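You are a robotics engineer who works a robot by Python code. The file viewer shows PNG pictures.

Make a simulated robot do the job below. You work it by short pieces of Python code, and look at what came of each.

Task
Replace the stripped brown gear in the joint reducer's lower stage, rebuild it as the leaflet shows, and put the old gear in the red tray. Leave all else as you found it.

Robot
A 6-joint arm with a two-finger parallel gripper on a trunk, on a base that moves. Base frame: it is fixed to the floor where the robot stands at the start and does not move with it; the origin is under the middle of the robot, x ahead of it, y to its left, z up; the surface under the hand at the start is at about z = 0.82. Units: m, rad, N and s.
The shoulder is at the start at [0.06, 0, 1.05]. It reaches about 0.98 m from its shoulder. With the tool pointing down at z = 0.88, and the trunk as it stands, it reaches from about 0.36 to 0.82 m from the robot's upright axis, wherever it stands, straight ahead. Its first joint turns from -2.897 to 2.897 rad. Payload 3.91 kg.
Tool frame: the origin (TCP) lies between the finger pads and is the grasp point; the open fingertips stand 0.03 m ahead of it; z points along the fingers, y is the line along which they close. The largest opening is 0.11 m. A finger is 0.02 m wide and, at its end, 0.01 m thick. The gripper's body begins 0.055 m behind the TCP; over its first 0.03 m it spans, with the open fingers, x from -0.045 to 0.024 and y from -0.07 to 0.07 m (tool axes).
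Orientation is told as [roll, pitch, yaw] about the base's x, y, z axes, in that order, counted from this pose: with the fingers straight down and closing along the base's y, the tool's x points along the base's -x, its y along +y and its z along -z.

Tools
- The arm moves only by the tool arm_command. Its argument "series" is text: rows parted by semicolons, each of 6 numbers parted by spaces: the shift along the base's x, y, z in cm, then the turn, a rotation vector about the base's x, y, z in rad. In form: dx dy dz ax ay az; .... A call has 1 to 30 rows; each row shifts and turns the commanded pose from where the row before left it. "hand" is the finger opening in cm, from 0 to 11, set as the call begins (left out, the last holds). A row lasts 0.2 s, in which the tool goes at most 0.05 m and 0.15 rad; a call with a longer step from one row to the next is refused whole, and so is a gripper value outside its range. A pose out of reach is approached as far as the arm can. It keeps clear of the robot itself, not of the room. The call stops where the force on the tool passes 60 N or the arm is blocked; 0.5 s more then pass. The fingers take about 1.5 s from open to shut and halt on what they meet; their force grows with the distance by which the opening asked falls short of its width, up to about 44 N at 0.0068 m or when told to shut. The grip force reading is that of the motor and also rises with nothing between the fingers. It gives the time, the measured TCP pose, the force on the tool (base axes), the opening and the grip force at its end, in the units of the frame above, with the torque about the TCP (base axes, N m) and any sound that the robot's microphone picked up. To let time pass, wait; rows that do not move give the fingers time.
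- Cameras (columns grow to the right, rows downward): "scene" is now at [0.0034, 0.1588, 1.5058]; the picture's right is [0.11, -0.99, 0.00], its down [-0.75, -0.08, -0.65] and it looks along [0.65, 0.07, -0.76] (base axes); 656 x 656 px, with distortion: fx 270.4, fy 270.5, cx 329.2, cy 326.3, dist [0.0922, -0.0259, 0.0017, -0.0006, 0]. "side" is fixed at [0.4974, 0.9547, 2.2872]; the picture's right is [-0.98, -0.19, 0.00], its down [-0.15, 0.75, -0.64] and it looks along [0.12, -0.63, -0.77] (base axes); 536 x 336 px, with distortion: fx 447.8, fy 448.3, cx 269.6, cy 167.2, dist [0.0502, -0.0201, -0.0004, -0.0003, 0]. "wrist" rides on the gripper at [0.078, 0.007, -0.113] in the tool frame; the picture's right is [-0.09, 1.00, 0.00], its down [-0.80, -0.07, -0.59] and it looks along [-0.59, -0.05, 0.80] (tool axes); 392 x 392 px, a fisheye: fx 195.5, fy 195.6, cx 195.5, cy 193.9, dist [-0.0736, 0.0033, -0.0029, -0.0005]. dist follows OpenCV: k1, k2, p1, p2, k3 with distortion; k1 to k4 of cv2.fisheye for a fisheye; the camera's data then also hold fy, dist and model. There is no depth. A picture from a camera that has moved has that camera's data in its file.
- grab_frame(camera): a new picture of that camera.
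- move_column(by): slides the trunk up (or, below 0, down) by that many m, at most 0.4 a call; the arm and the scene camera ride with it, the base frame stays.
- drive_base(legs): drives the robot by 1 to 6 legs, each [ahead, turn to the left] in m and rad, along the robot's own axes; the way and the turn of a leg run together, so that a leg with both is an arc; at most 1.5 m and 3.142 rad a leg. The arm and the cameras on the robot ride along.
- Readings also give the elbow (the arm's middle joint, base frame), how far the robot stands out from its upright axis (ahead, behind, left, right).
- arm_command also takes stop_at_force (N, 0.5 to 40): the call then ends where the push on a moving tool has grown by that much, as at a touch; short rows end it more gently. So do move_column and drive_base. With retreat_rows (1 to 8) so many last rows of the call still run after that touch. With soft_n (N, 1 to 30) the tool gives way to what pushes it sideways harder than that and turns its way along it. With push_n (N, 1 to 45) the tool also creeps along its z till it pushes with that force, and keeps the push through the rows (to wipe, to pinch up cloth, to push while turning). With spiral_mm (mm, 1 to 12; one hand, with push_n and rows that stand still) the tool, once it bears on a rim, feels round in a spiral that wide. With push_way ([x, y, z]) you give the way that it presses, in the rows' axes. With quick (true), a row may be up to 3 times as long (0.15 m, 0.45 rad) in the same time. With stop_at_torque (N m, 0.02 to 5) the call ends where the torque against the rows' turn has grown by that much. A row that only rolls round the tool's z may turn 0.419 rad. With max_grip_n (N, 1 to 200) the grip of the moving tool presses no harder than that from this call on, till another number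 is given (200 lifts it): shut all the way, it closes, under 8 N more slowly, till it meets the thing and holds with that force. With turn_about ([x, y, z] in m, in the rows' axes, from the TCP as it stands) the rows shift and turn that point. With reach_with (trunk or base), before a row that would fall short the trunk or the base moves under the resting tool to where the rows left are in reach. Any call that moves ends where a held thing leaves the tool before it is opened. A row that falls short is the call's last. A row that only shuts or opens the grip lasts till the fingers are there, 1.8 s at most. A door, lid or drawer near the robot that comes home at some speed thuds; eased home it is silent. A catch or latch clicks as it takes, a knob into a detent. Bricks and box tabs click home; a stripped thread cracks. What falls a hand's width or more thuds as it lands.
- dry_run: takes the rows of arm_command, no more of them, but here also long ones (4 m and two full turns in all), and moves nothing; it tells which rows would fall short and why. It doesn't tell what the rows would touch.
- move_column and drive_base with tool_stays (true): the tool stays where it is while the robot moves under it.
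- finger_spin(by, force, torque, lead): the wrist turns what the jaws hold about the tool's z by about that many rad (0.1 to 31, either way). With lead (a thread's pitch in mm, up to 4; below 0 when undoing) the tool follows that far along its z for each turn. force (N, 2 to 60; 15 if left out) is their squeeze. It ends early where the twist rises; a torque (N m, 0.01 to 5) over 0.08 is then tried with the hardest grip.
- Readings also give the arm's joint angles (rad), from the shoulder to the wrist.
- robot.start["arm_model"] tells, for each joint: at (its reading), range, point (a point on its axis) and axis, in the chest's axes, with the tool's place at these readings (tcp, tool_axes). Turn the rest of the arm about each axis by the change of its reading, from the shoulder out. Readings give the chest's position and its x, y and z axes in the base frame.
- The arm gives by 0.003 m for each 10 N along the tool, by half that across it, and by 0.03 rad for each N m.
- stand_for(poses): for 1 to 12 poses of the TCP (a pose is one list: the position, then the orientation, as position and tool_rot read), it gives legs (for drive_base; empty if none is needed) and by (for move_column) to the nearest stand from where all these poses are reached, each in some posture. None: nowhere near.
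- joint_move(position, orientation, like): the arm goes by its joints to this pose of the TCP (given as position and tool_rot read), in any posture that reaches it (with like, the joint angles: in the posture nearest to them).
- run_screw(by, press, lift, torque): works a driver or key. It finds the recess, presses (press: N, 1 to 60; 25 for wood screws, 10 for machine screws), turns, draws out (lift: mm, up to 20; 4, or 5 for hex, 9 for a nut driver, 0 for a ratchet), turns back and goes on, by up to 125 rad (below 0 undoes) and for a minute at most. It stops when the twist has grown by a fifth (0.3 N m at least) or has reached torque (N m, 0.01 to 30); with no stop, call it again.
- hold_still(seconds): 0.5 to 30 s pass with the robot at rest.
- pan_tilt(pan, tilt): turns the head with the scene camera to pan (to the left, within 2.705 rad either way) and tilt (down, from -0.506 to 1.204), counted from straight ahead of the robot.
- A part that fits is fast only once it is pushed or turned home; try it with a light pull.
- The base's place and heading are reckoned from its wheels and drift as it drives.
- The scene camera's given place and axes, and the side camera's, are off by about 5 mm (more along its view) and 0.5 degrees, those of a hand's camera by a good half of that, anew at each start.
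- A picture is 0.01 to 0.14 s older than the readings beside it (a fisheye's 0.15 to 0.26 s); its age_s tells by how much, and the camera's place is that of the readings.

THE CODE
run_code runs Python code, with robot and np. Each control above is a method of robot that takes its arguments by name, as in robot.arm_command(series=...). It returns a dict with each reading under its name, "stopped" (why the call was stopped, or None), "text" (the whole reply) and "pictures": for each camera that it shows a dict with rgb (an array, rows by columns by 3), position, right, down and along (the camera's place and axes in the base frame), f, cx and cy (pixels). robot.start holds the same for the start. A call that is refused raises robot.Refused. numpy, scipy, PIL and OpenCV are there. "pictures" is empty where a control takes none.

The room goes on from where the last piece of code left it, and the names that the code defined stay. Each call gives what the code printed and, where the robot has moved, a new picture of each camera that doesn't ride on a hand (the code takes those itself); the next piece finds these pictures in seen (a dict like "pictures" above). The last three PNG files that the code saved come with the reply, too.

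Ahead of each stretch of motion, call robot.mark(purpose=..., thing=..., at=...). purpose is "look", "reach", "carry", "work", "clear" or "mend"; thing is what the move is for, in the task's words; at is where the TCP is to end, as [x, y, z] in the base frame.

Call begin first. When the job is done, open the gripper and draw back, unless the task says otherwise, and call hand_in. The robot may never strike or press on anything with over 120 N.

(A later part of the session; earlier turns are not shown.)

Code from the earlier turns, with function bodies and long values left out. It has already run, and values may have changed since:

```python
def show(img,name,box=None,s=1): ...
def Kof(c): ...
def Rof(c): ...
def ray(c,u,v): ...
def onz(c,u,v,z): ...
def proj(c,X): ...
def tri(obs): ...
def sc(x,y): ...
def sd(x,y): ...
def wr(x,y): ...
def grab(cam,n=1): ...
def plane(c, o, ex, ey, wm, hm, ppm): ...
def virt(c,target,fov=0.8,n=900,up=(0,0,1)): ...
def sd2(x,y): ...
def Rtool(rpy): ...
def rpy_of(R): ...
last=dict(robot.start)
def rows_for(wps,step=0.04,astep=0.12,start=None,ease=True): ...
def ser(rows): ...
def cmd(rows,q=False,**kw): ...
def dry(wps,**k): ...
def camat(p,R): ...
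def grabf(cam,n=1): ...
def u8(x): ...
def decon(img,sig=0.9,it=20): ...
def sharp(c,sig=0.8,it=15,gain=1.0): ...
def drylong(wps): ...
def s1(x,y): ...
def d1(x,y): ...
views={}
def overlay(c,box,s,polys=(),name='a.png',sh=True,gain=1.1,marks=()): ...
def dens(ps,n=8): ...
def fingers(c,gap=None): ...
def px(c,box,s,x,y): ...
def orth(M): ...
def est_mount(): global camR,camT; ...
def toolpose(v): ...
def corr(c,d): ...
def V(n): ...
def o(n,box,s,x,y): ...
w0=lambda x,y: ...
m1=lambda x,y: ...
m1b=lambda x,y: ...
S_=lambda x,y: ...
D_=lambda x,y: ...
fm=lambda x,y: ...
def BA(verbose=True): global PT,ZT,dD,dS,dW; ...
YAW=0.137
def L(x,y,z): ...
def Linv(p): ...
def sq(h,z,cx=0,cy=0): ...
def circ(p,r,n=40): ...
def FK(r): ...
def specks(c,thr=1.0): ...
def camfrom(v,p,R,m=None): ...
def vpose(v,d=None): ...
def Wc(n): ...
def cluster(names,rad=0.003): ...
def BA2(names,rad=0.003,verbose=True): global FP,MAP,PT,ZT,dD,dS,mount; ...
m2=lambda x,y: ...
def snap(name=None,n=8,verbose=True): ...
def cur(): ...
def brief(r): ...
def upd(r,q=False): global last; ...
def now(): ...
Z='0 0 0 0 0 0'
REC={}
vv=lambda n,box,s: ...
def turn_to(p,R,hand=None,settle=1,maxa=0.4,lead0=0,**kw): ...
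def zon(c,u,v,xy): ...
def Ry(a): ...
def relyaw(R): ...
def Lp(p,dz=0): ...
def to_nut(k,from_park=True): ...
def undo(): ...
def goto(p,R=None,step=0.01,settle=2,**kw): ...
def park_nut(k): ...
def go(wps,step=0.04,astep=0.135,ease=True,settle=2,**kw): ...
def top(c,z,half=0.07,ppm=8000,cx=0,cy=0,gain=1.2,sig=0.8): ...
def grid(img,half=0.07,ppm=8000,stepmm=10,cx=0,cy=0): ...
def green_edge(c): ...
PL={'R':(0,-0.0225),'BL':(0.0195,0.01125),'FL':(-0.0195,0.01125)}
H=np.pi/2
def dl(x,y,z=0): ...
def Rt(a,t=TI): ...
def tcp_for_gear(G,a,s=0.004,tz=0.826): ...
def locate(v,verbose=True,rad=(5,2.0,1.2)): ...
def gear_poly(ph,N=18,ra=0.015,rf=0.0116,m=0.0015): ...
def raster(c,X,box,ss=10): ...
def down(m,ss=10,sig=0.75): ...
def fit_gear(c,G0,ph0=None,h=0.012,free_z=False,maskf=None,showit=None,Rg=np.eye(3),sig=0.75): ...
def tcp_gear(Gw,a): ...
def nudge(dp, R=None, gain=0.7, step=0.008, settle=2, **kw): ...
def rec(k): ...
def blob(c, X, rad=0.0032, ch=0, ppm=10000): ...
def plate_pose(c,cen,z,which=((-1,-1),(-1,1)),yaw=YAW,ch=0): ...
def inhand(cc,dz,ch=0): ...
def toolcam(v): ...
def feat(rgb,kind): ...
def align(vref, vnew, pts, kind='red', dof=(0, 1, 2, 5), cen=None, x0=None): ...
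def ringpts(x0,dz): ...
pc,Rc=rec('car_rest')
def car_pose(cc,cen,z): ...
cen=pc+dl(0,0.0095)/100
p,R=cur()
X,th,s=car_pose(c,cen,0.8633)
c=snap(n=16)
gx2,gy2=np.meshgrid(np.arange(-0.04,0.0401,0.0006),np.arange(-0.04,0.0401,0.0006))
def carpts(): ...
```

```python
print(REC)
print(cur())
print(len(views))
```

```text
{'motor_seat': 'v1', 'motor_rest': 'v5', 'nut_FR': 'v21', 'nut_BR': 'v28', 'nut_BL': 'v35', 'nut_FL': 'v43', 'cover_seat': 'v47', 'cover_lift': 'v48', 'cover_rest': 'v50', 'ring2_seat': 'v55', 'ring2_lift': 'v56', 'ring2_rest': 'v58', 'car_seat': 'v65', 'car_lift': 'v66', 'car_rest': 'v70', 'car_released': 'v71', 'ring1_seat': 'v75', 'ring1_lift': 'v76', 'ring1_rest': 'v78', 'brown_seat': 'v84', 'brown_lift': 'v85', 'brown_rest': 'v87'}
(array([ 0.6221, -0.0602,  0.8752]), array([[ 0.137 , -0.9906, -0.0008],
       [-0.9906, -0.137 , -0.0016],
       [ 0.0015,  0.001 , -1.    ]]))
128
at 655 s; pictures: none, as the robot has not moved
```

```python
for k in REC:
    p,R=rec(k); v=views[REC[k]]
    print(k, np.round(Linv(p)*1000,2), 'yaw',round(relyaw(R),4),'rpy',np.round(rpy_of(R),4),'gap',round(v['gap']*1000,1),'read',np.round(Linv(v['tcp'])*1000,2))
c=grabf('scene',4); show(u8(c['rgb']),'a.png',(180,200,560,480),3)
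c=now(); show(u8(c['rgb']*1.1),'b.png',None,2.5)
show(u8(views[REC['car_seat']]['rgb']*1.1),'c.png',None,2.5)
print(last['text'])
```

```text
motor_seat [  1.27   0.09 962.88] yaw 0.0062 rpy [0.     0.0021 0.1432] gap 41.5 read [  0.2   -0.93 963.4 ]
motor_rest [  56.27 -189.78  898.26] yaw 0.0063 rpy [-0.0008  0.0014  0.1433] gap 41.5 read [  55.91 -189.91  898.4 ]
nut_FR [ -85.35 -249.72  856.59] yaw 1.5742 rpy [0.0011 0.0015 1.7112] gap 22.9 read [ -86.05 -249.47  855.9 ]
nut_BR [ -83.71 -208.86  857.68] yaw 1.5734 rpy [0.0024 0.0034 1.7104] gap 23.5 read [ -85.09 -208.82  857.3 ]
nut_BL [ -85.52 -169.34  857.22] yaw 1.5729 rpy [ 0.0042 -0.0038  1.7099] gap 23.7 read [ -86.39 -169.88  856.7 ]
nut_FL [ -87.09 -130.05  857.7 ] yaw 1.5733 rpy [0.0031 0.0004 1.7103] gap 23.9 read [ -87.58 -128.74  858.1 ]
cover_seat [  0.34  -0.06 946.47] yaw -0.0011 rpy [0.0023 0.001  0.1359] gap 97.6 read [ -0.78   0.02 946.8 ]
cover_lift [ -0.26  -0.04 972.19] yaw -0.0012 rpy [0.0031 0.0025 0.1358] gap 97.6 read [  0.73   0.01 972.3 ]
cover_rest [-68.93 299.87 852.27] yaw -0.0006 rpy [ 0.0041 -0.0002  0.1364] gap 97.6 read [-68.68 299.8  851.6 ]
ring2_seat [  1.35  -0.24 931.37] yaw -0.0002 rpy [-0.0038 -0.0006  0.1368] gap 97.4 read [  1.65   0.09 931.4 ]
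ring2_lift [  0.52  -1.54 977.39] yaw -0.0001 rpy [-0.0039  0.0001  0.1369] gap 97.4 read [  0.54  -1.38 977.1 ]
ring2_rest [-67.98 165.11 858.87] yaw -0.0019 rpy [-0.0001  0.0022  0.1351] gap 97.4 read [-68.75 163.83 858.1 ]
car_seat [ -0.06  -9.26 923.96] yaw 1.5727 rpy [-0.0017 -0.0032  1.7097] gap 63.1 read [ -0.16  -9.36 923.3 ]
car_lift [ -0.43  -9.72 937.26] yaw 1.5724 rpy [-0.0015 -0.0009  1.7094] gap 63.1 read [ -0.62  -9.8  937.5 ]
car_rest [  54.71 -293.74  875.49] yaw 1.5721 rpy [-0.0045 -0.0035  1.7091] gap 63.1 read [  54.58 -293.29  875.2 ]
car_released [  54.77 -293.78  874.82] yaw 1.5724 rpy [ 0.0055 -0.0058  1.7094] gap 80.2 read [  54.68 -293.31  874.8 ]
ring1_seat [  0.71   0.6  909.06] yaw -0.0003 rpy [0.0011 0.004  0.1367] gap 97.3 read [  1.08   1.78 908.3 ]
ring1_lift [  0.6    0.66 978.35] yaw -0.001 rpy [0.0018 0.0037 0.136 ] gap 97.3 read [  0.7   -0.19 978.4 ]
ring1_rest [ 54.86 165.18 857.21] yaw -0.0002 rpy [-0.0027  0.0012  0.1368] gap 97.3 read [ 54.21 165.36 858.  ]
brown_seat [ 19.52  12.04 913.97] yaw 0.5198 rpy [-0.0006  0.0021  0.6568] gap 25.3 read [ 19.78  12.22 915.2 ]
brown_lift [ 20.41  11.21 939.69] yaw 0.5207 rpy [0.0008 0.003  0.6577] gap 25.3 read [ 20.76  11.28 939.8 ]
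brown_rest [159.68 -50.22 853.5 ] yaw 0.0018 rpy [-0.0005 -0.0016  0.1388] gap 25.3 read [160.88 -50.13 853.5 ]
time_s: 655.0
position: [0.6213, -0.0601, 0.8751]
tool_rot: [0.002, 0.003, 1.709]
ft_force: [-0.3, 0.0, -1.2]
mean force: [-0.12, 0.01, -0.03]
wrist_torque: [-0.02, 0.01, 0.02]
finger_gap: 0.0632
finger_force: 24.7
joint angles: [0.105, 0.709, 0.0, 1.696, -0.005, 0.738, -1.808]
elbow: [0.3476, -0.0317, 1.3286]
joints allow a turn about the tool's z of: [4.712, -1.222]
trunk travel left (down, up): [-0.475, 0.135]
robot x, y, heading: [-0.0035, 0.0018, 0.002]
stands out: [0.681, 0.26, 0.263, 0.263]
chest position: [0.0002, 0.0005, 1.0495]
chest axes: [[1.0, 0.0, -0.0002], [0.0, 1.0, 0.0], [0.0002, 0.0, 1.0]]
head pan, tilt: [0.11, 0.857]
at 655 s; pictures: a.png, b.png, c.png
```

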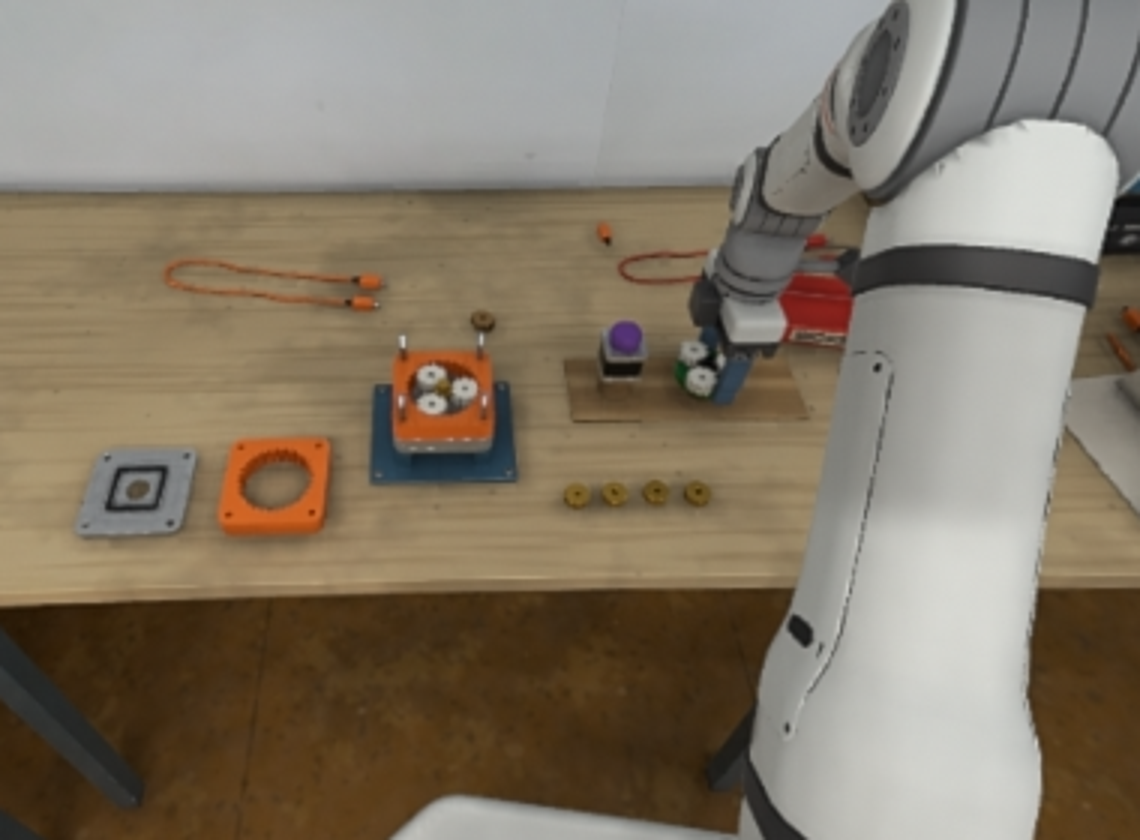

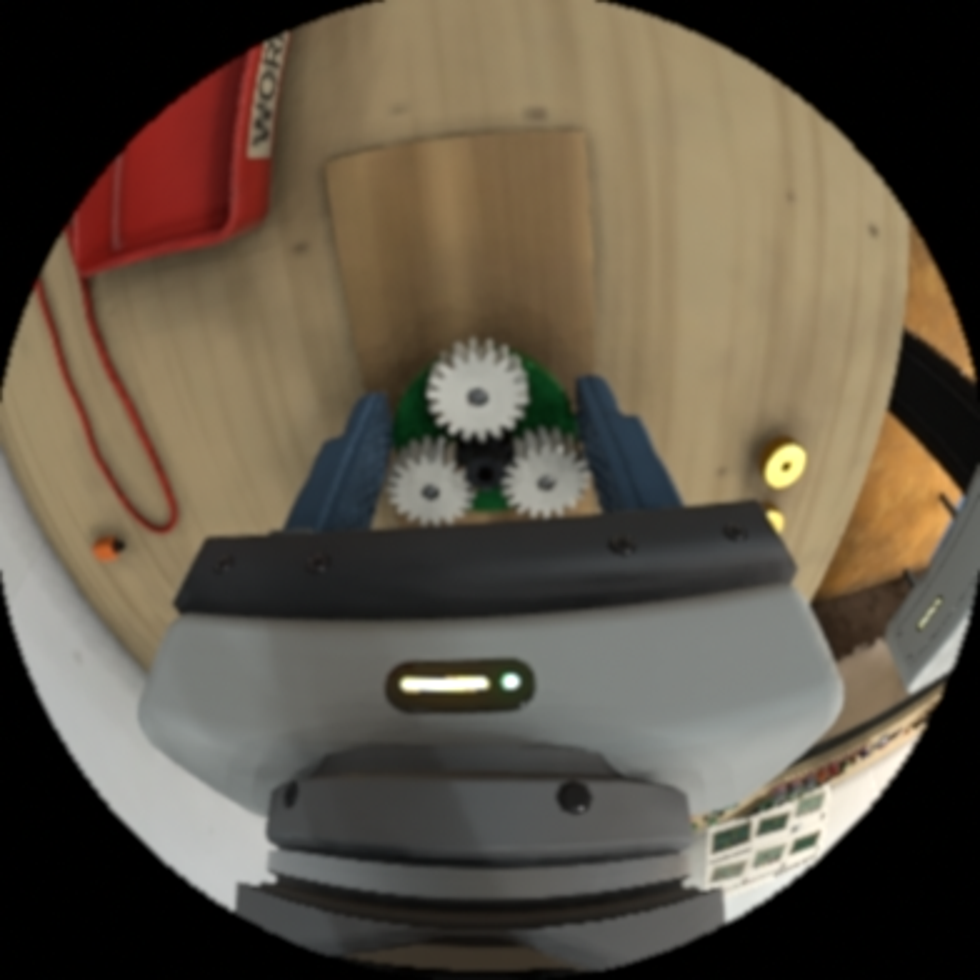

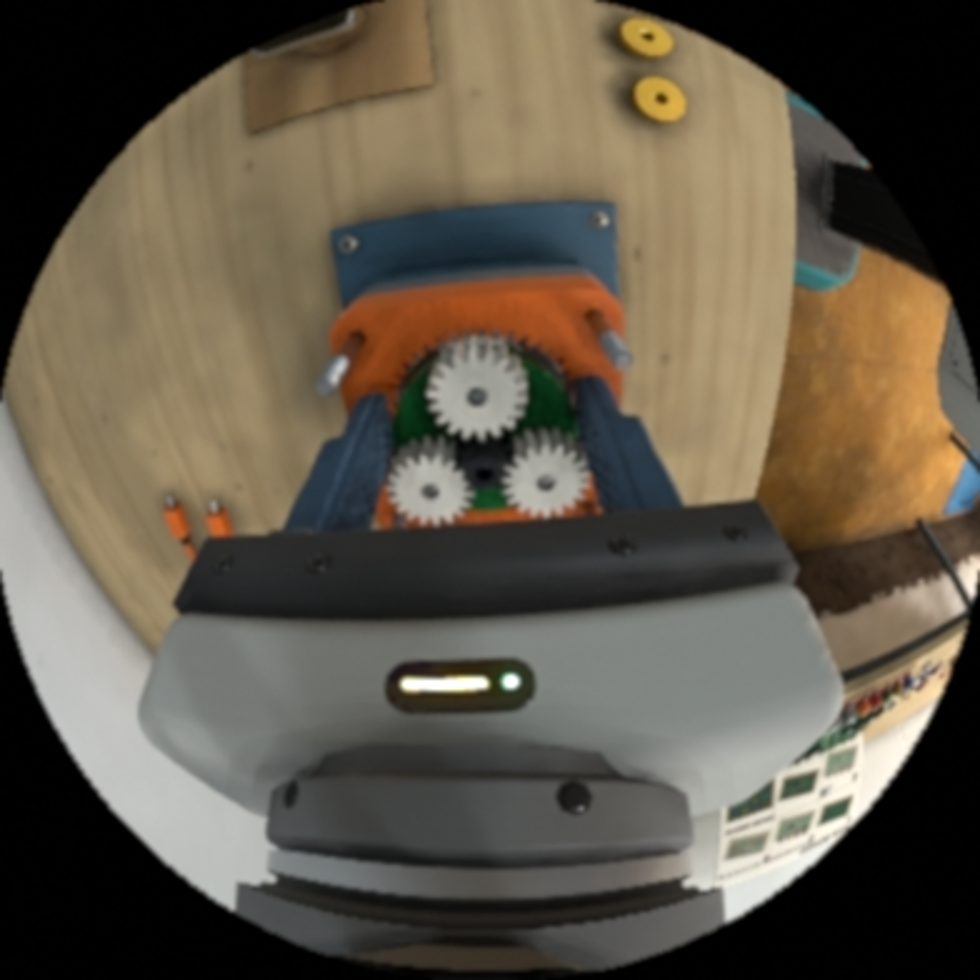

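```python
p,R=cur()
ps,Rs=rec('car_seat')
Rc=Ry(H+0.003)
robot.mark(purpose='carry',thing='green carrier with planets and black sun back onto the brass sun',at=ps.tolist())
r=go([(p+[0,0,0.03],R),(L(0.052,-0.28,0.965),Rc),(L(0.035,-0.19,0.992),Rc),(L(0.002,-0.03,0.99),Rc),(L(-0.0002,-0.0095,0.968),Rc),(L(-0.0002,-0.0095,0.941),Rc)],step=0.03)
print(align(views[REC['car_seat']],views[last['_v']],carpts(),kind='gray'))
c=now(); show(u8(c['rgb']*1.1),'b.png',(110,70,280,230),5)
show(u8(views[REC['car_lift']]['rgb']*1.1),'c.png',(110,70,280,230),5)
```

```text
t=658.5 pos [0.5297, 0.2142, 0.9404] rot [0.002, 0.003, 1.709] F [-0.3, -0.1, -0.9] T [-0.02, -0.02, 0.01] gap 0.0632 gf 25.1 
    mean force: [-0.31, 0.13, -1.16]
    vis n=18 rms=0.82 d [ 0.1  1.3  0.3 -1.2  2.3 -0.9] pos [0.5298 0.2155 0.9407] rpy [0.0044 0.0039 1.7081] local [  0.24  -8.22 940.75]
(array([-0.0001,  0.0001, -0.0001,  0.    ,  0.    , -0.0041]), np.float64(1.0212724554390937), np.float64(0.03274252359354224))
at 659 s; pictures: scene, side, b.png, c.png
```

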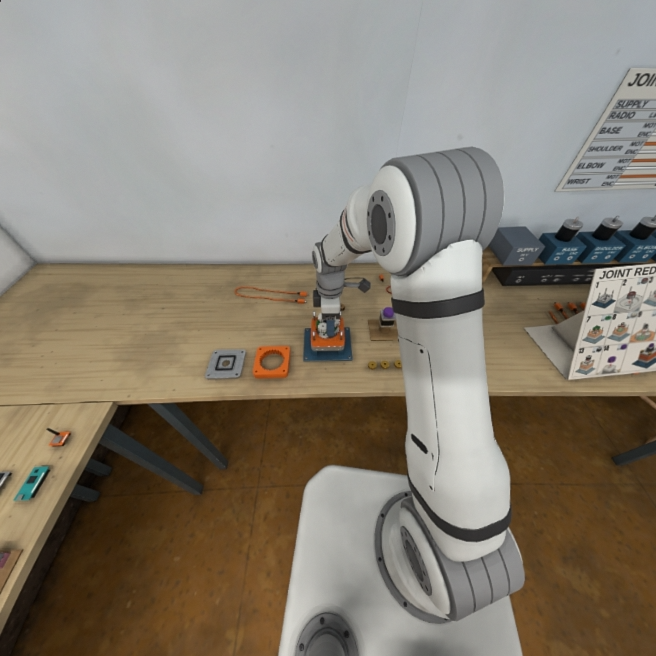

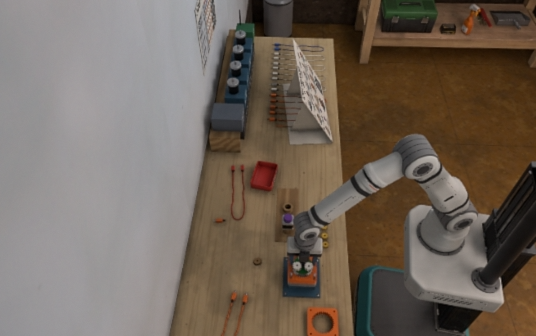

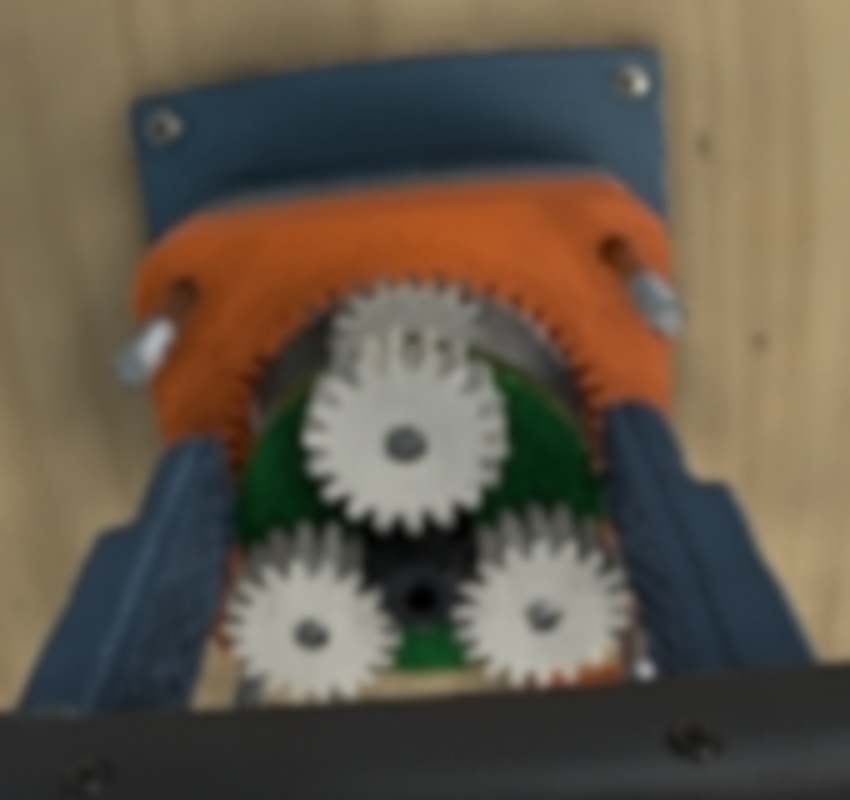

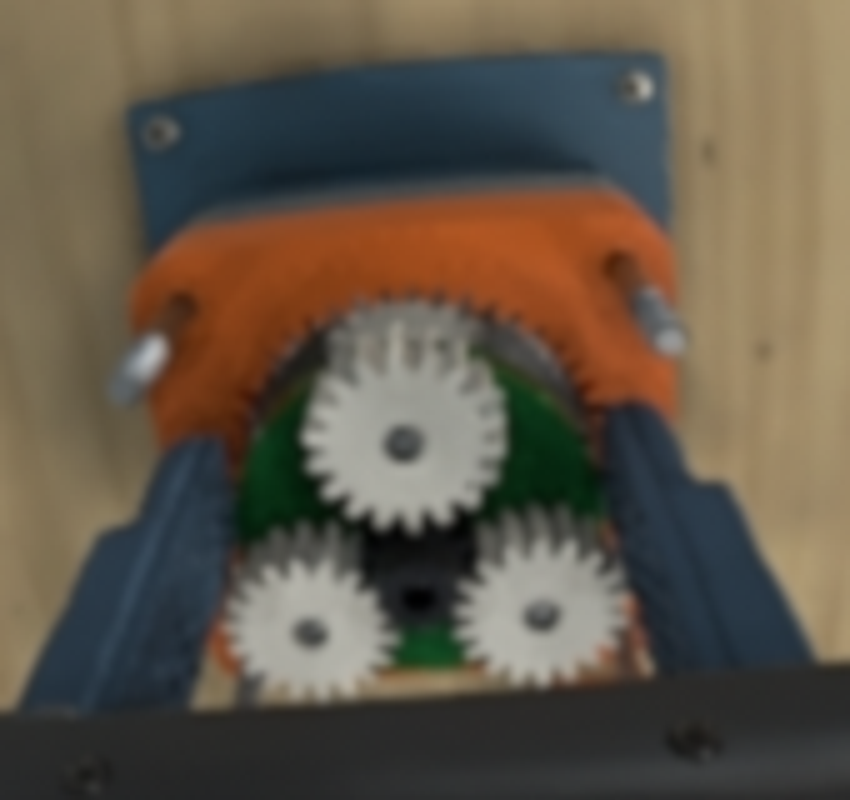

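```python
p,R=cur()
Rt=Rtool([-0.001,-0.002,1.709])
tgt=L(-0.0002,-0.0094,0.9345)
r=nudge(tgt-p,Rt,gain=0.8)
```

```text
t=659.2 pos [0.5298, 0.2134, 0.9347] rot [-0.006, -0.005, 1.706] F [0.8, -0.1, -1.2] T [-0.03, -0.02, 0.0] gap 0.0632 gf 24.8 
    mean force: [0.36, -0.31, -1.58]
    vis n=20 rms=1.01 d [ 0.4  0.2  0.3 -1.7  1.4  1.6] pos [0.5302 0.2136 0.935 ] rpy [-0.0044 -0.0035  1.7076] local [  0.33 -10.11 935.04]
at 659 s; pictures: scene, side
```

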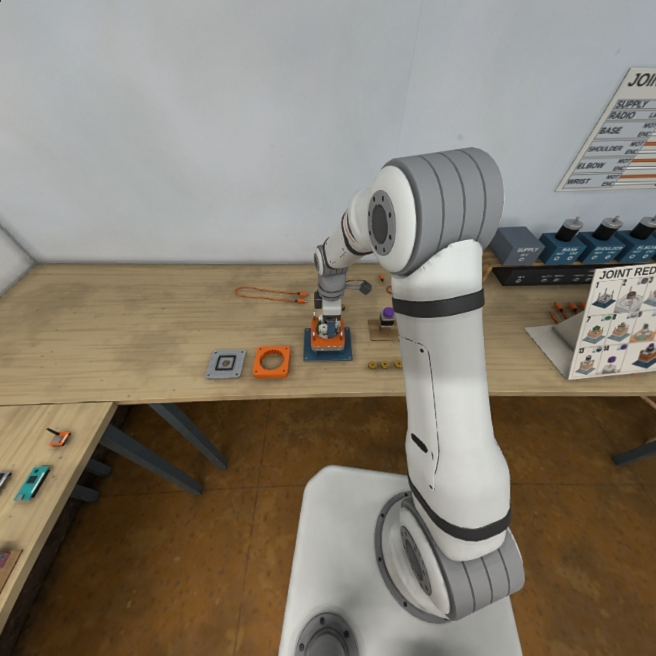

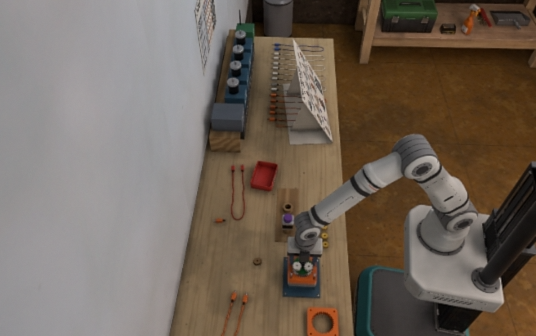

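```python
p,R=cur()
d=(L(-0.00015,-0.00935,0)-p)[:2]*0.55*100
rows=[[d[0],d[1],-0.1,0,0,0.001]]+[[0,0,-0.2,0,0,0]]*6+[[0,0,0,0,0,0]]*2
r=cmd(np.array(rows),stop_at_force=5)
c=now(); show(u8(c['rgb']*1.1),'b.png',(110,70,280,230),5)
```

```text
t=661.2 pos [0.5301, 0.2138, 0.9235] rot [-0.006, -0.005, 1.706] F [-0.9, 0.0, 2.5] T [-0.01, 0.03, -0.02] gap 0.0632 gf 25.8 
    mean force: [0.09, -0.26, 2.48]
    vis n=15 rms=0.67 d [-0.9  0.2  0.4 -0.4 -0.   2.6] pos [0.5292 0.214  0.9239] rpy [-0.0059 -0.0046  1.7086] local [ -0.59  -9.62 923.9 ]
at 661 s; pictures: scene, side, b.png
```

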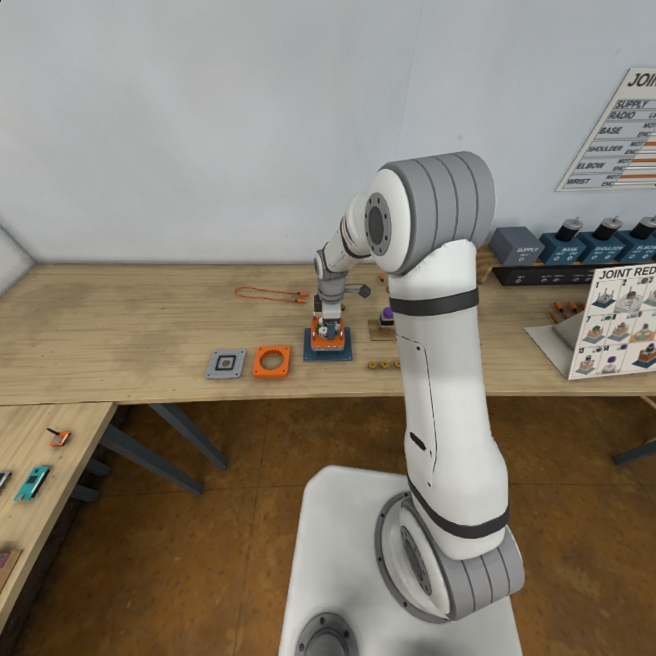

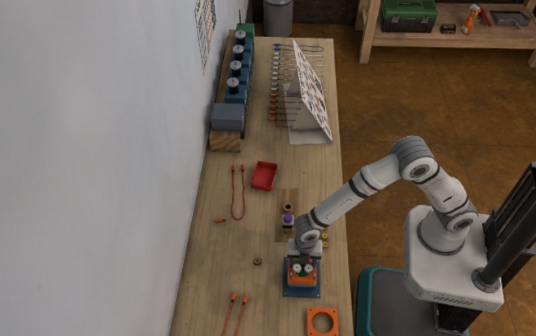

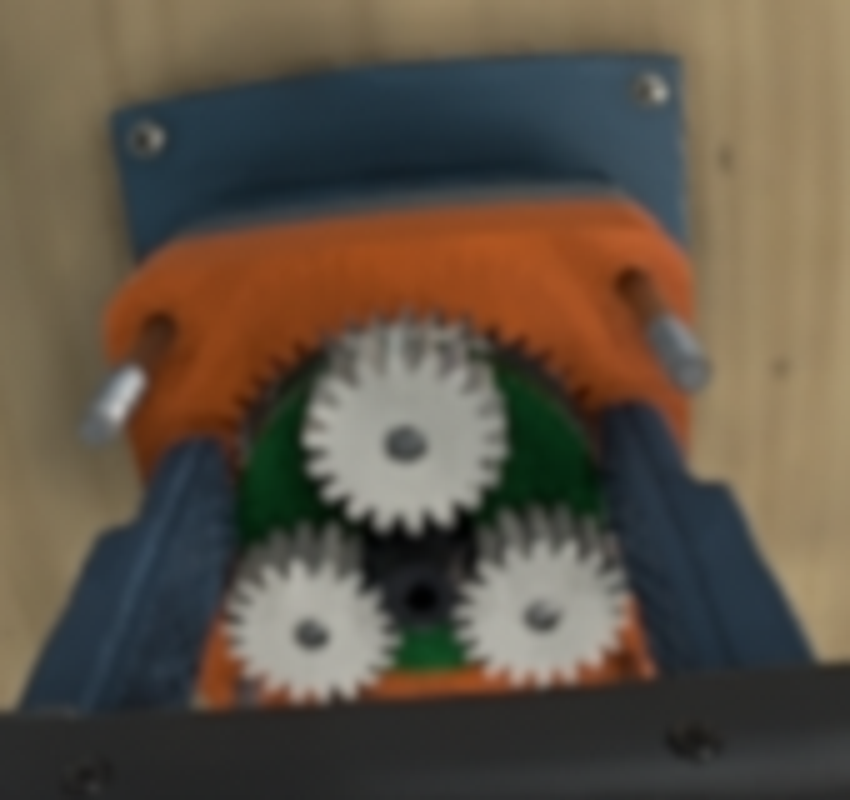

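```python
p,R=cur()
robot.mark(purpose='work',thing='press the green carrier home',at=(p-[0,0,0.0005]).tolist())
r=cmd('0 0 -0.1 0 0 0; 0 0 -0.1 0 0 0;'+Z+';'+Z,stop_at_force=8)
print(align(views[REC['car_seat']],views[last['_v']],carpts(),kind='gray'))
```

```text
t=662.2 pos [0.5301, 0.2138, 0.9234] rot [-0.007, -0.006, 1.708] F [-1.2, -0.2, 7.3] T [0.03, 0.07, -0.01] gap 0.0632 gf 25.1 
    mean force: [-0.58, -0.58, 7.47]
    vis n=16 rms=0.69 d [-0.9  0.2  0.4 -0.6  0.7 -0. ] pos [0.5292 0.214  0.9238] rpy [-0.0062 -0.0055  1.708 ] local [ -0.56  -9.6  923.76]
(array([-0.0001,  0.0001, -0.0001,  0.    ,  0.    , -0.0031]), np.float64(1.0058763353223097), np.float64(0.025806588408271307))
at 662 s; pictures: scene, side
```

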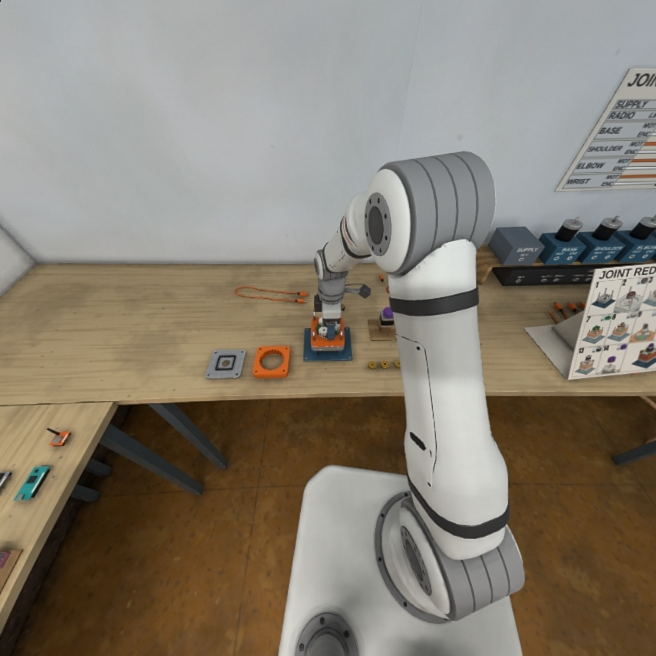

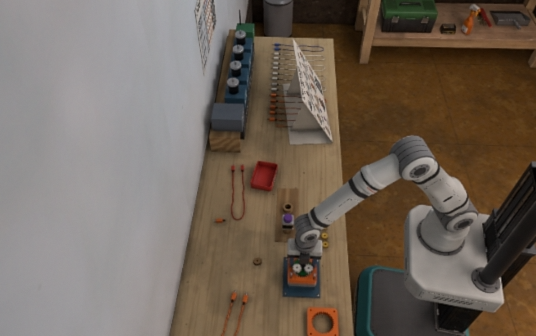

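```python
p,R=cur()
robot.mark(purpose='clear',thing='green carrier',at=L(0,-0.009,0.975).tolist())
r=cmd('0 0 0.1 0 0 0;'+Z+';'+Z,hand=11,max_grip_n=200)
REC['car_reseated']=last['_v']
print(car_pose(now(),L(0,0,0.912),0.912))
pr,Rr=rec('ring2_rest')
robot.mark(purpose='reach',thing='upper orange ring',at=pr.tolist())
p,R=cur()
r=go([(p+[0,0,0.045],R),(L(-0.005,0.01,0.99),Ry(1.3)),(L(-0.04,0.11,0.985),Ry(0.45)),(L(-0.068,0.165,0.945),Ry(0)),(L(-0.068,0.165,0.905),Ry(0))],step=0.035)
c=now(); show(u8(c['rgb']*1.1),'b.png',None,2.5)
```

```text
t=663.3 pos [0.5305, 0.2141, 0.9207] rot [0.0, -0.009, 1.708] F [0.1, -0.4, 0.3] T [0.01, 0.0, -0.01] gap 0.1095 gf 0.0 
    mean force: [1.88, 0.11, 2.53]
    vis n=11 rms=0.65 d [-0.4  0.1 -0.1 -1.1  1.5  1.6] pos [0.5301 0.2142 0.9206] rpy [ 0.0017 -0.0081  1.7096] local [  0.31  -9.55 920.56]
(array([0.5281, 0.2234, 0.912 ]), np.float64(0.0009472676950192382), np.float64(0.9949262468748387))
t=667.1 pos [0.4378, 0.3775, 0.9046] rot [-0.002, 0.006, 0.138] F [0.5, 0.0, 0.4] T [0.03, 0.01, 0.01] gap 0.1095 gf 0.0 
    mean force: [0.06, 0.05, 0.26]
    vis n=10 rms=0.94 d [ 0.1 -0.1  0.9 -0.6 -1.  -0.5] pos [0.4379 0.3774 0.9055] rpy [-0.0027  0.0051  0.1375] local [-68.7 164.7 905.5]
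at 667 s; pictures: scene, side, b.png
```

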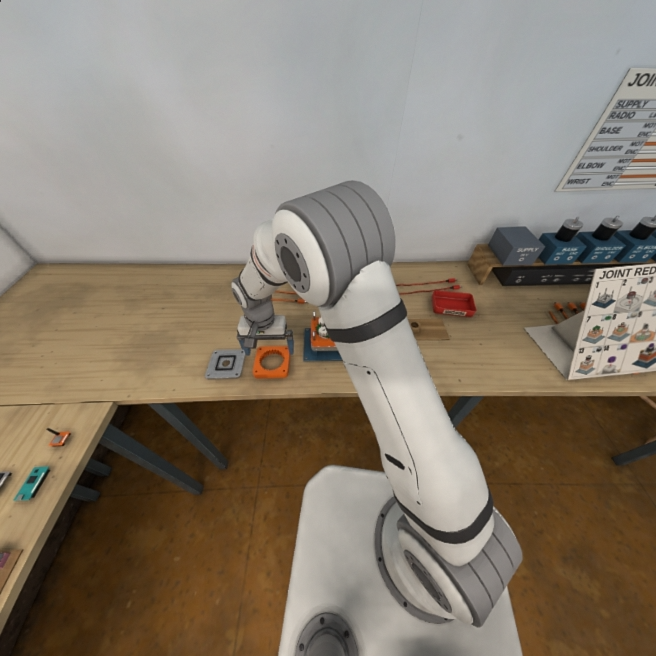

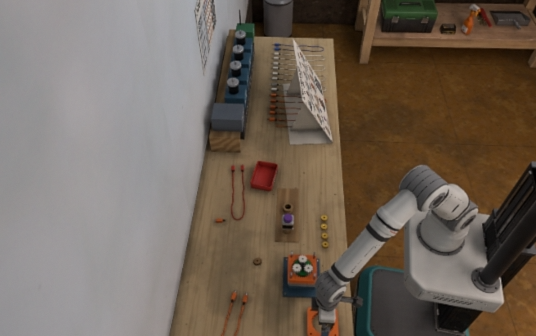

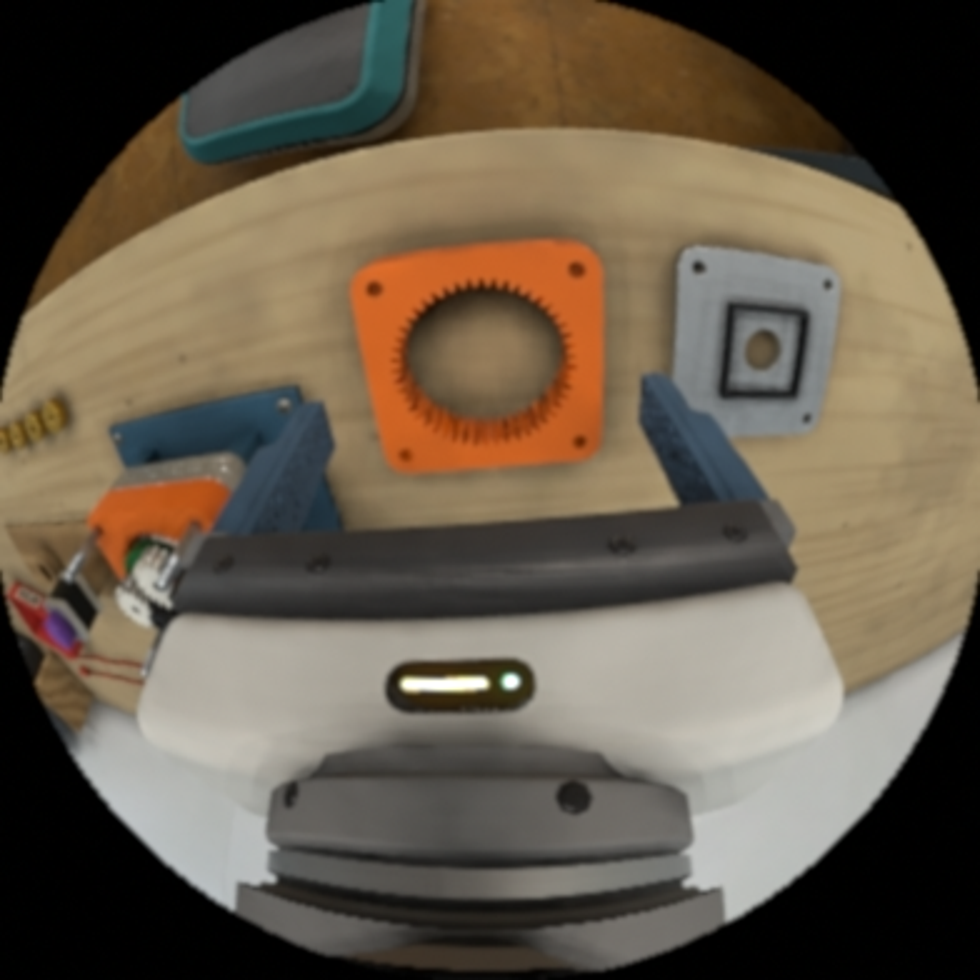

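```python
c=now()
X,th,s,rad=plate_pose(c,L(-0.0698,0.165,0),0.8419,which=((-1,-1),(-1,1),(1,1),(1,-1)))
print(Linv(X)*1000,th-YAW,s,rad)
c0=Wc(REC['ring2_rest'])
X0,th0,s0,rad0=plate_pose(c0,L(-0.0698,0.165,0),0.8419)
print(Linv(X0)*1000,th0-YAW,s0,rad0)
X1,th1,s1,rad1=plate_pose(c,L(-0.0698,0.165,0),0.8419)
print(Linv(X1)*1000,th1-YAW,s1,rad1)
for k in ['ring2_seat','ring2_lift','ring2_rest']:
    print(k,inhand(Wc(REC[k]),-0.017))
```

```text
[-70.1372 165.0755 841.9   ] 0.0016501725367911446 0.9944594813745334 0.002820419267044505
[-69.765  165.3639 841.9   ] -0.0017903676688429127 0.9946089105861396 0.0029472233970582948
[-69.8126 165.205  841.9   ] 0.0020648788089920322 0.9927741750062583 0.002911608231561324
ring2_seat (array([0.0015, 0.0015, 0.017 ]), np.float64(0.024502001207776902), np.float64(0.9590553662796716))
ring2_lift (array([0.0018, 0.0003, 0.017 ]), np.float64(0.001222301976108231), np.float64(0.9946503607219991))
ring2_rest (array([0.0017, 0.0002, 0.017 ]), np.float64(2.237178401914841e-05), np.float64(0.9945959468899778))
at 667 s; pictures: none, as the robot has not moved
```

```python
p,R=cur()
r=goto(L(-0.0682,0.1650,0.8590),Rtool([-0.0015,0.001,YAW+0.0005]),step=0.015)
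c=now()
print(inhand(c,0.8419-c['tcp'][2]))
```

```text
t=668.4 pos [0.437, 0.3778, 0.8593] rot [-0.003, -0.003, 0.138] F [0.1, 0.3, 0.2] T [-0.03, -0.02, 0.01] gap 0.1095 gf 0.0 
    mean force: [-0.08, 0.33, -0.52]
    vis n=6 rms=0.60 d [ 0.5  0.4 -1.  -0.2 -0.2 -0.3] pos [0.4375 0.3782 0.8583] rpy [-0.0032 -0.0032  0.1377] local [-68.98 165.56 858.32]
(array([ 0.0013, -0.0005,  0.0164]), np.float64(0.0015415523669974618), np.float64(0.9903234227859345))
at 668 s; pictures: scene, side
```

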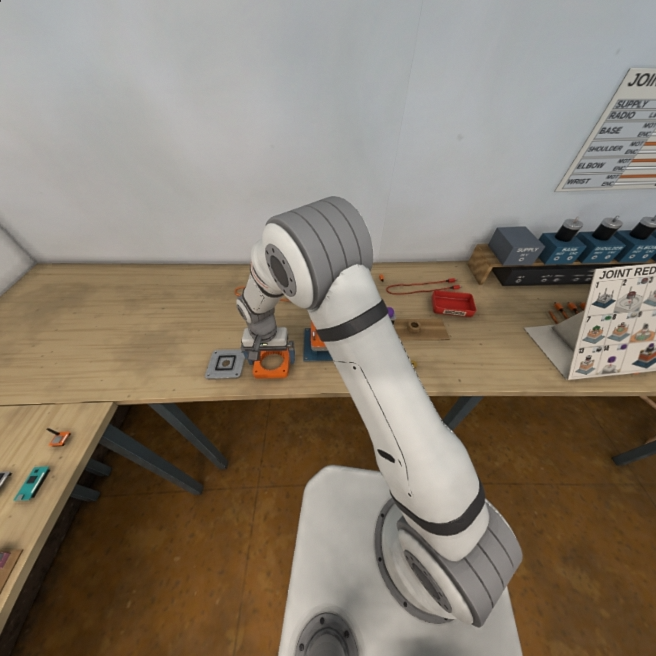

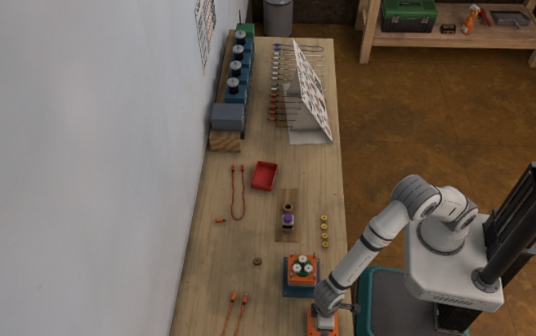

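```python
print([ (k,views[REC[k]]['r']['finger_force']) for k in ['ring2_lift','ring1_lift','cover_lift','motor_rest','nut_FR','brown_lift']])
r=cmd(Z+';'+Z,hand=0)
d,g,e=align(views[REC['ring2_lift']],views[last['_v']],ringpts(0.0018,0.017),kind='red',cen=(0.0018,0,0.017)); print(np.round(d*1000,2),g,e)
print(inhand(now(),-0.017))
```

```text
[('ring2_lift', 43.7), ('ring1_lift', 44.1), ('cover_lift', 43.4), ('motor_rest', 44.2), ('nut_FR', 40.9), ('brown_lift', 12.3)]
t=669.5 pos [0.4374, 0.3781, 0.8591] rot [-0.003, -0.003, 0.138] F [0.7, 0.3, -0.7] T [0.07, 0.03, 0.03] gap 0.0972 gf 43.8 
    mean force: [-0.12, -0.01, 0.13]
    vis n=6 rms=0.73 d [ 0.7  0.3 -0.3 -0.6 -0.3 -0.3] pos [0.4381 0.3784 0.8588] rpy [-0.0037 -0.0032  0.1377] local [-68.39 165.69 858.83]
[-0.15  0.03 -0.1   0.    0.    0.32] 0.7741308813425445 0.027846905747291876
(array([0.0016, 0.0003, 0.017 ]), np.float64(0.0004353501693805384), np.float64(0.9926323243789048))
at 670 s; pictures: scene, side
```

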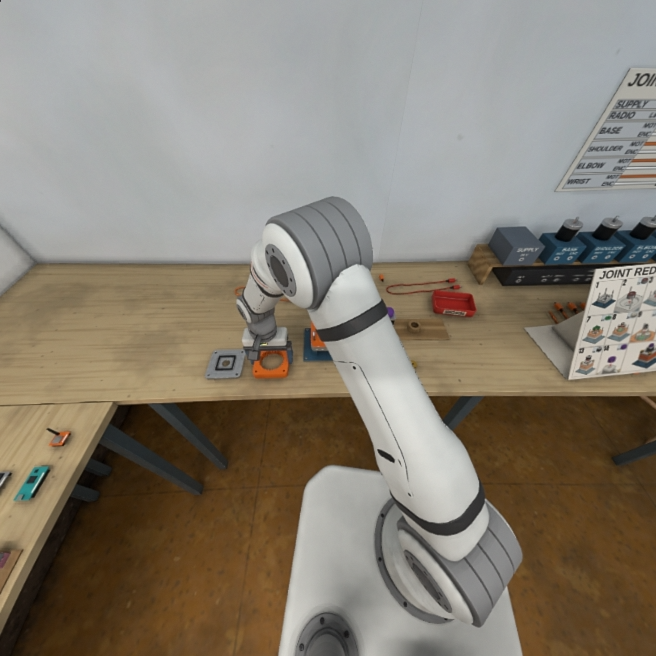

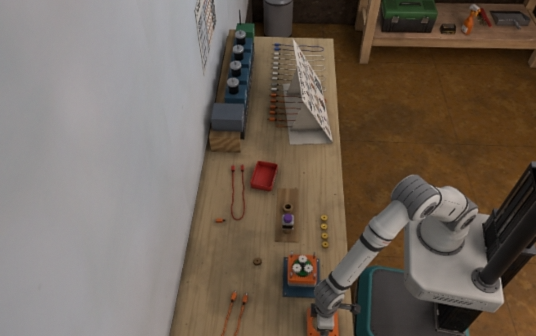

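```python
p,R=cur()
ps,Rs=rec('ring2_seat')
robot.mark(purpose='carry',thing='upper orange ring onto the studs',at=ps.tolist())
Rt=Rtool([-0.003,-0.002,YAW])
r=go([(p+[0,0,0.04],R),(L(-0.058,0.15,0.96),Rt),(L(-0.035,0.10,0.992),Rt),(L(0.0,0.008,0.995),Rt),(L(0.0012,-0.0001,0.979),Rt)],step=0.035)
d,g,e=align(views[REC['ring2_lift']],views[last['_v']],ringpts(0.0018,0.017),kind='red',cen=(0.0018,0,0.017)); print(np.round(d*1000,2),g,e)
print(inhand(now(),-0.017))
c=now(); show(u8(c['rgb']*1.1),'b.png',(90,50,300,230),4.5)
```

```text
t=672.0 pos [0.5295, 0.2238, 0.9803] rot [-0.003, -0.003, 0.138] F [-0.3, -0.7, -1.0] T [0.0, 0.02, 0.02] gap 0.0972 gf 43.4 
    mean force: [-0.21, 0.03, -1.44]
    vis n=38 rms=0.75 d [-0.4  1.1  0.3 -1.3  0.9  0. ] pos [0.5291 0.2249 0.9806] rpy [-0.0041 -0.0019  0.138 ] local [  0.75   1.17 980.64]
[-0.25  0.01  0.08  0.    0.    0.2 ] 0.9972414546137257 0.01882543615750101
(array([0.0015, 0.0003, 0.017 ]), np.float64(0.000722753626423267), np.float64(0.9924997931645426))
at 672 s; pictures: scene, side, b.png
```

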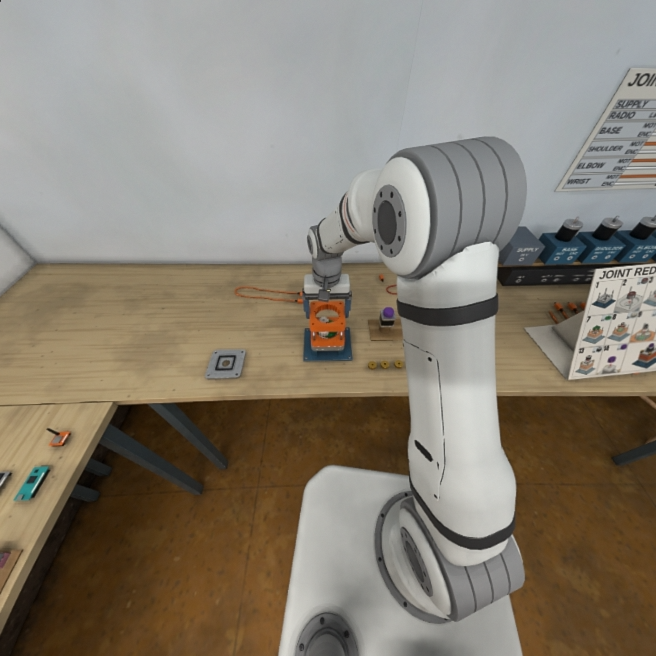

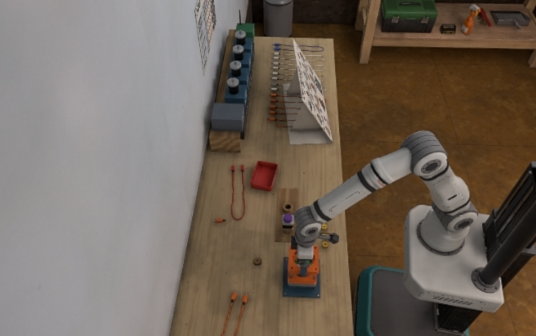

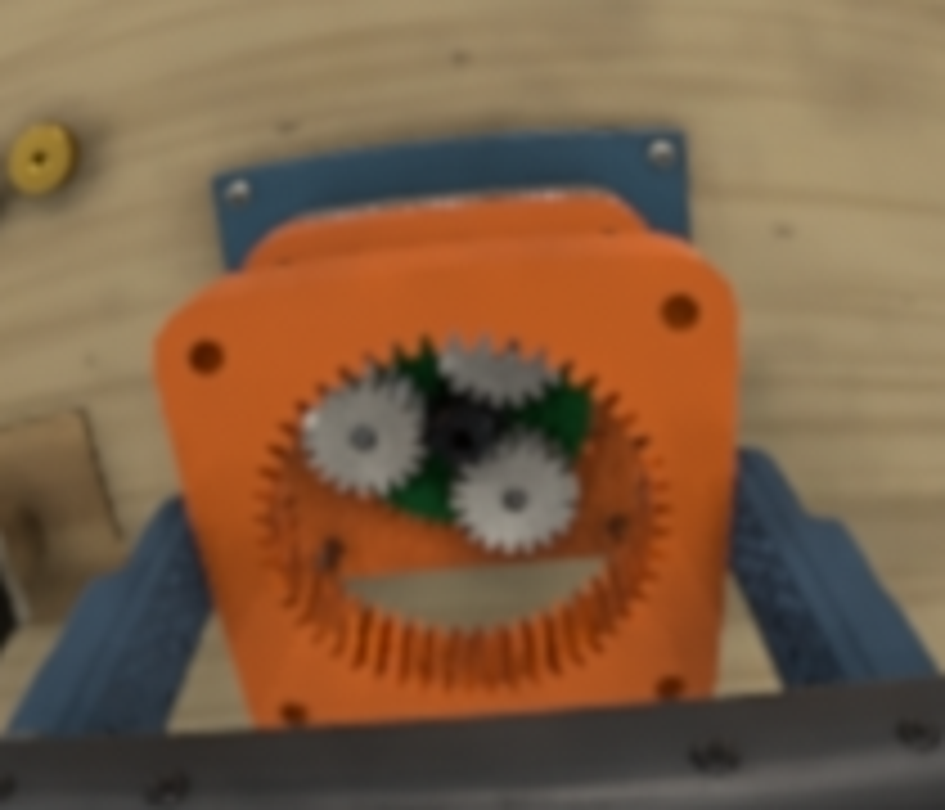

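```python
p,R=cur()
tgt=L(0.00108,0.00015,0.9745)
r=nudge(tgt-p,None,gain=0.65)
```

```text
t=672.7 pos [0.5288, 0.224, 0.9725] rot [-0.003, -0.003, 0.138] F [-0.2, 0.4, -1.4] T [0.01, 0.02, 0.01] gap 0.0972 gf 43.6 
    mean force: [0.3, -0.07, -1.37]
    vis n=40 rms=0.70 d [ 0.3  0.3  0.8 -1.4  1.  -0.6] pos [0.5291 0.2243 0.9733] rpy [-0.0043 -0.0018  0.1374] local [  0.69   0.65 973.35]
at 673 s; pictures: scene, side
```

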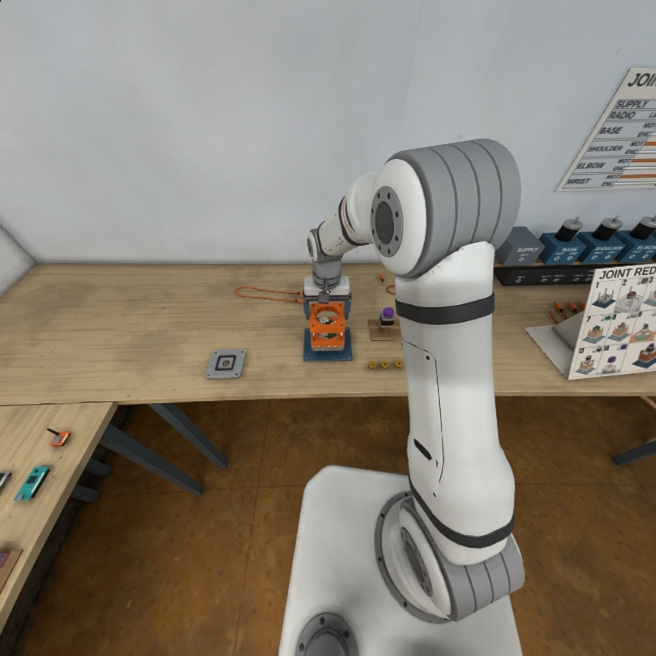

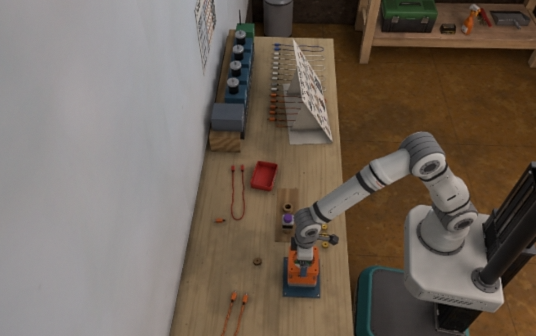

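```python
p,R=cur()
d=(L(0.00108,0.00015,0)-p)[:2]*0.7*100
rows=[[d[0],d[1],-0.1,0,0,0]]+[[0,0,-0.2,0,0,0]]*3+[[0,0,-0.4,0,0,0]]*9+[[0,0,-0.1,0,0,0]]+[[0,0,0,0,0,0]]*2
r=cmd(np.array(rows),stop_at_force=6)
c=now(); show(u8(c['rgb']*1.1),'b.png',(90,50,300,230),4.5)
```

```text
t=676.3 pos [0.53, 0.2246, 0.9319] rot [-0.003, -0.003, 0.138] F [-0.8, 0.4, -1.5] T [-0.02, 0.0, 0.01] gap 0.0972 gf 43.5 STOP:stopped in row 15: the force on the tool changed by as much as was asked; the commanded pose now lies on the row's line, as far along as the tool got
    stopped in row 15: the force on the tool changed by as much as was asked; the commanded pose now lies on the row's line, as far along as the tool got
    vis n=31 rms=0.76 d [-0.  -1.  -0.5 -1.3  1.   0.1] pos [0.53   0.2236 0.9314] rpy [-0.0041 -0.0018  0.1381] local [  1.49  -0.22 931.43]
at 676 s; pictures: scene, side, b.png
```

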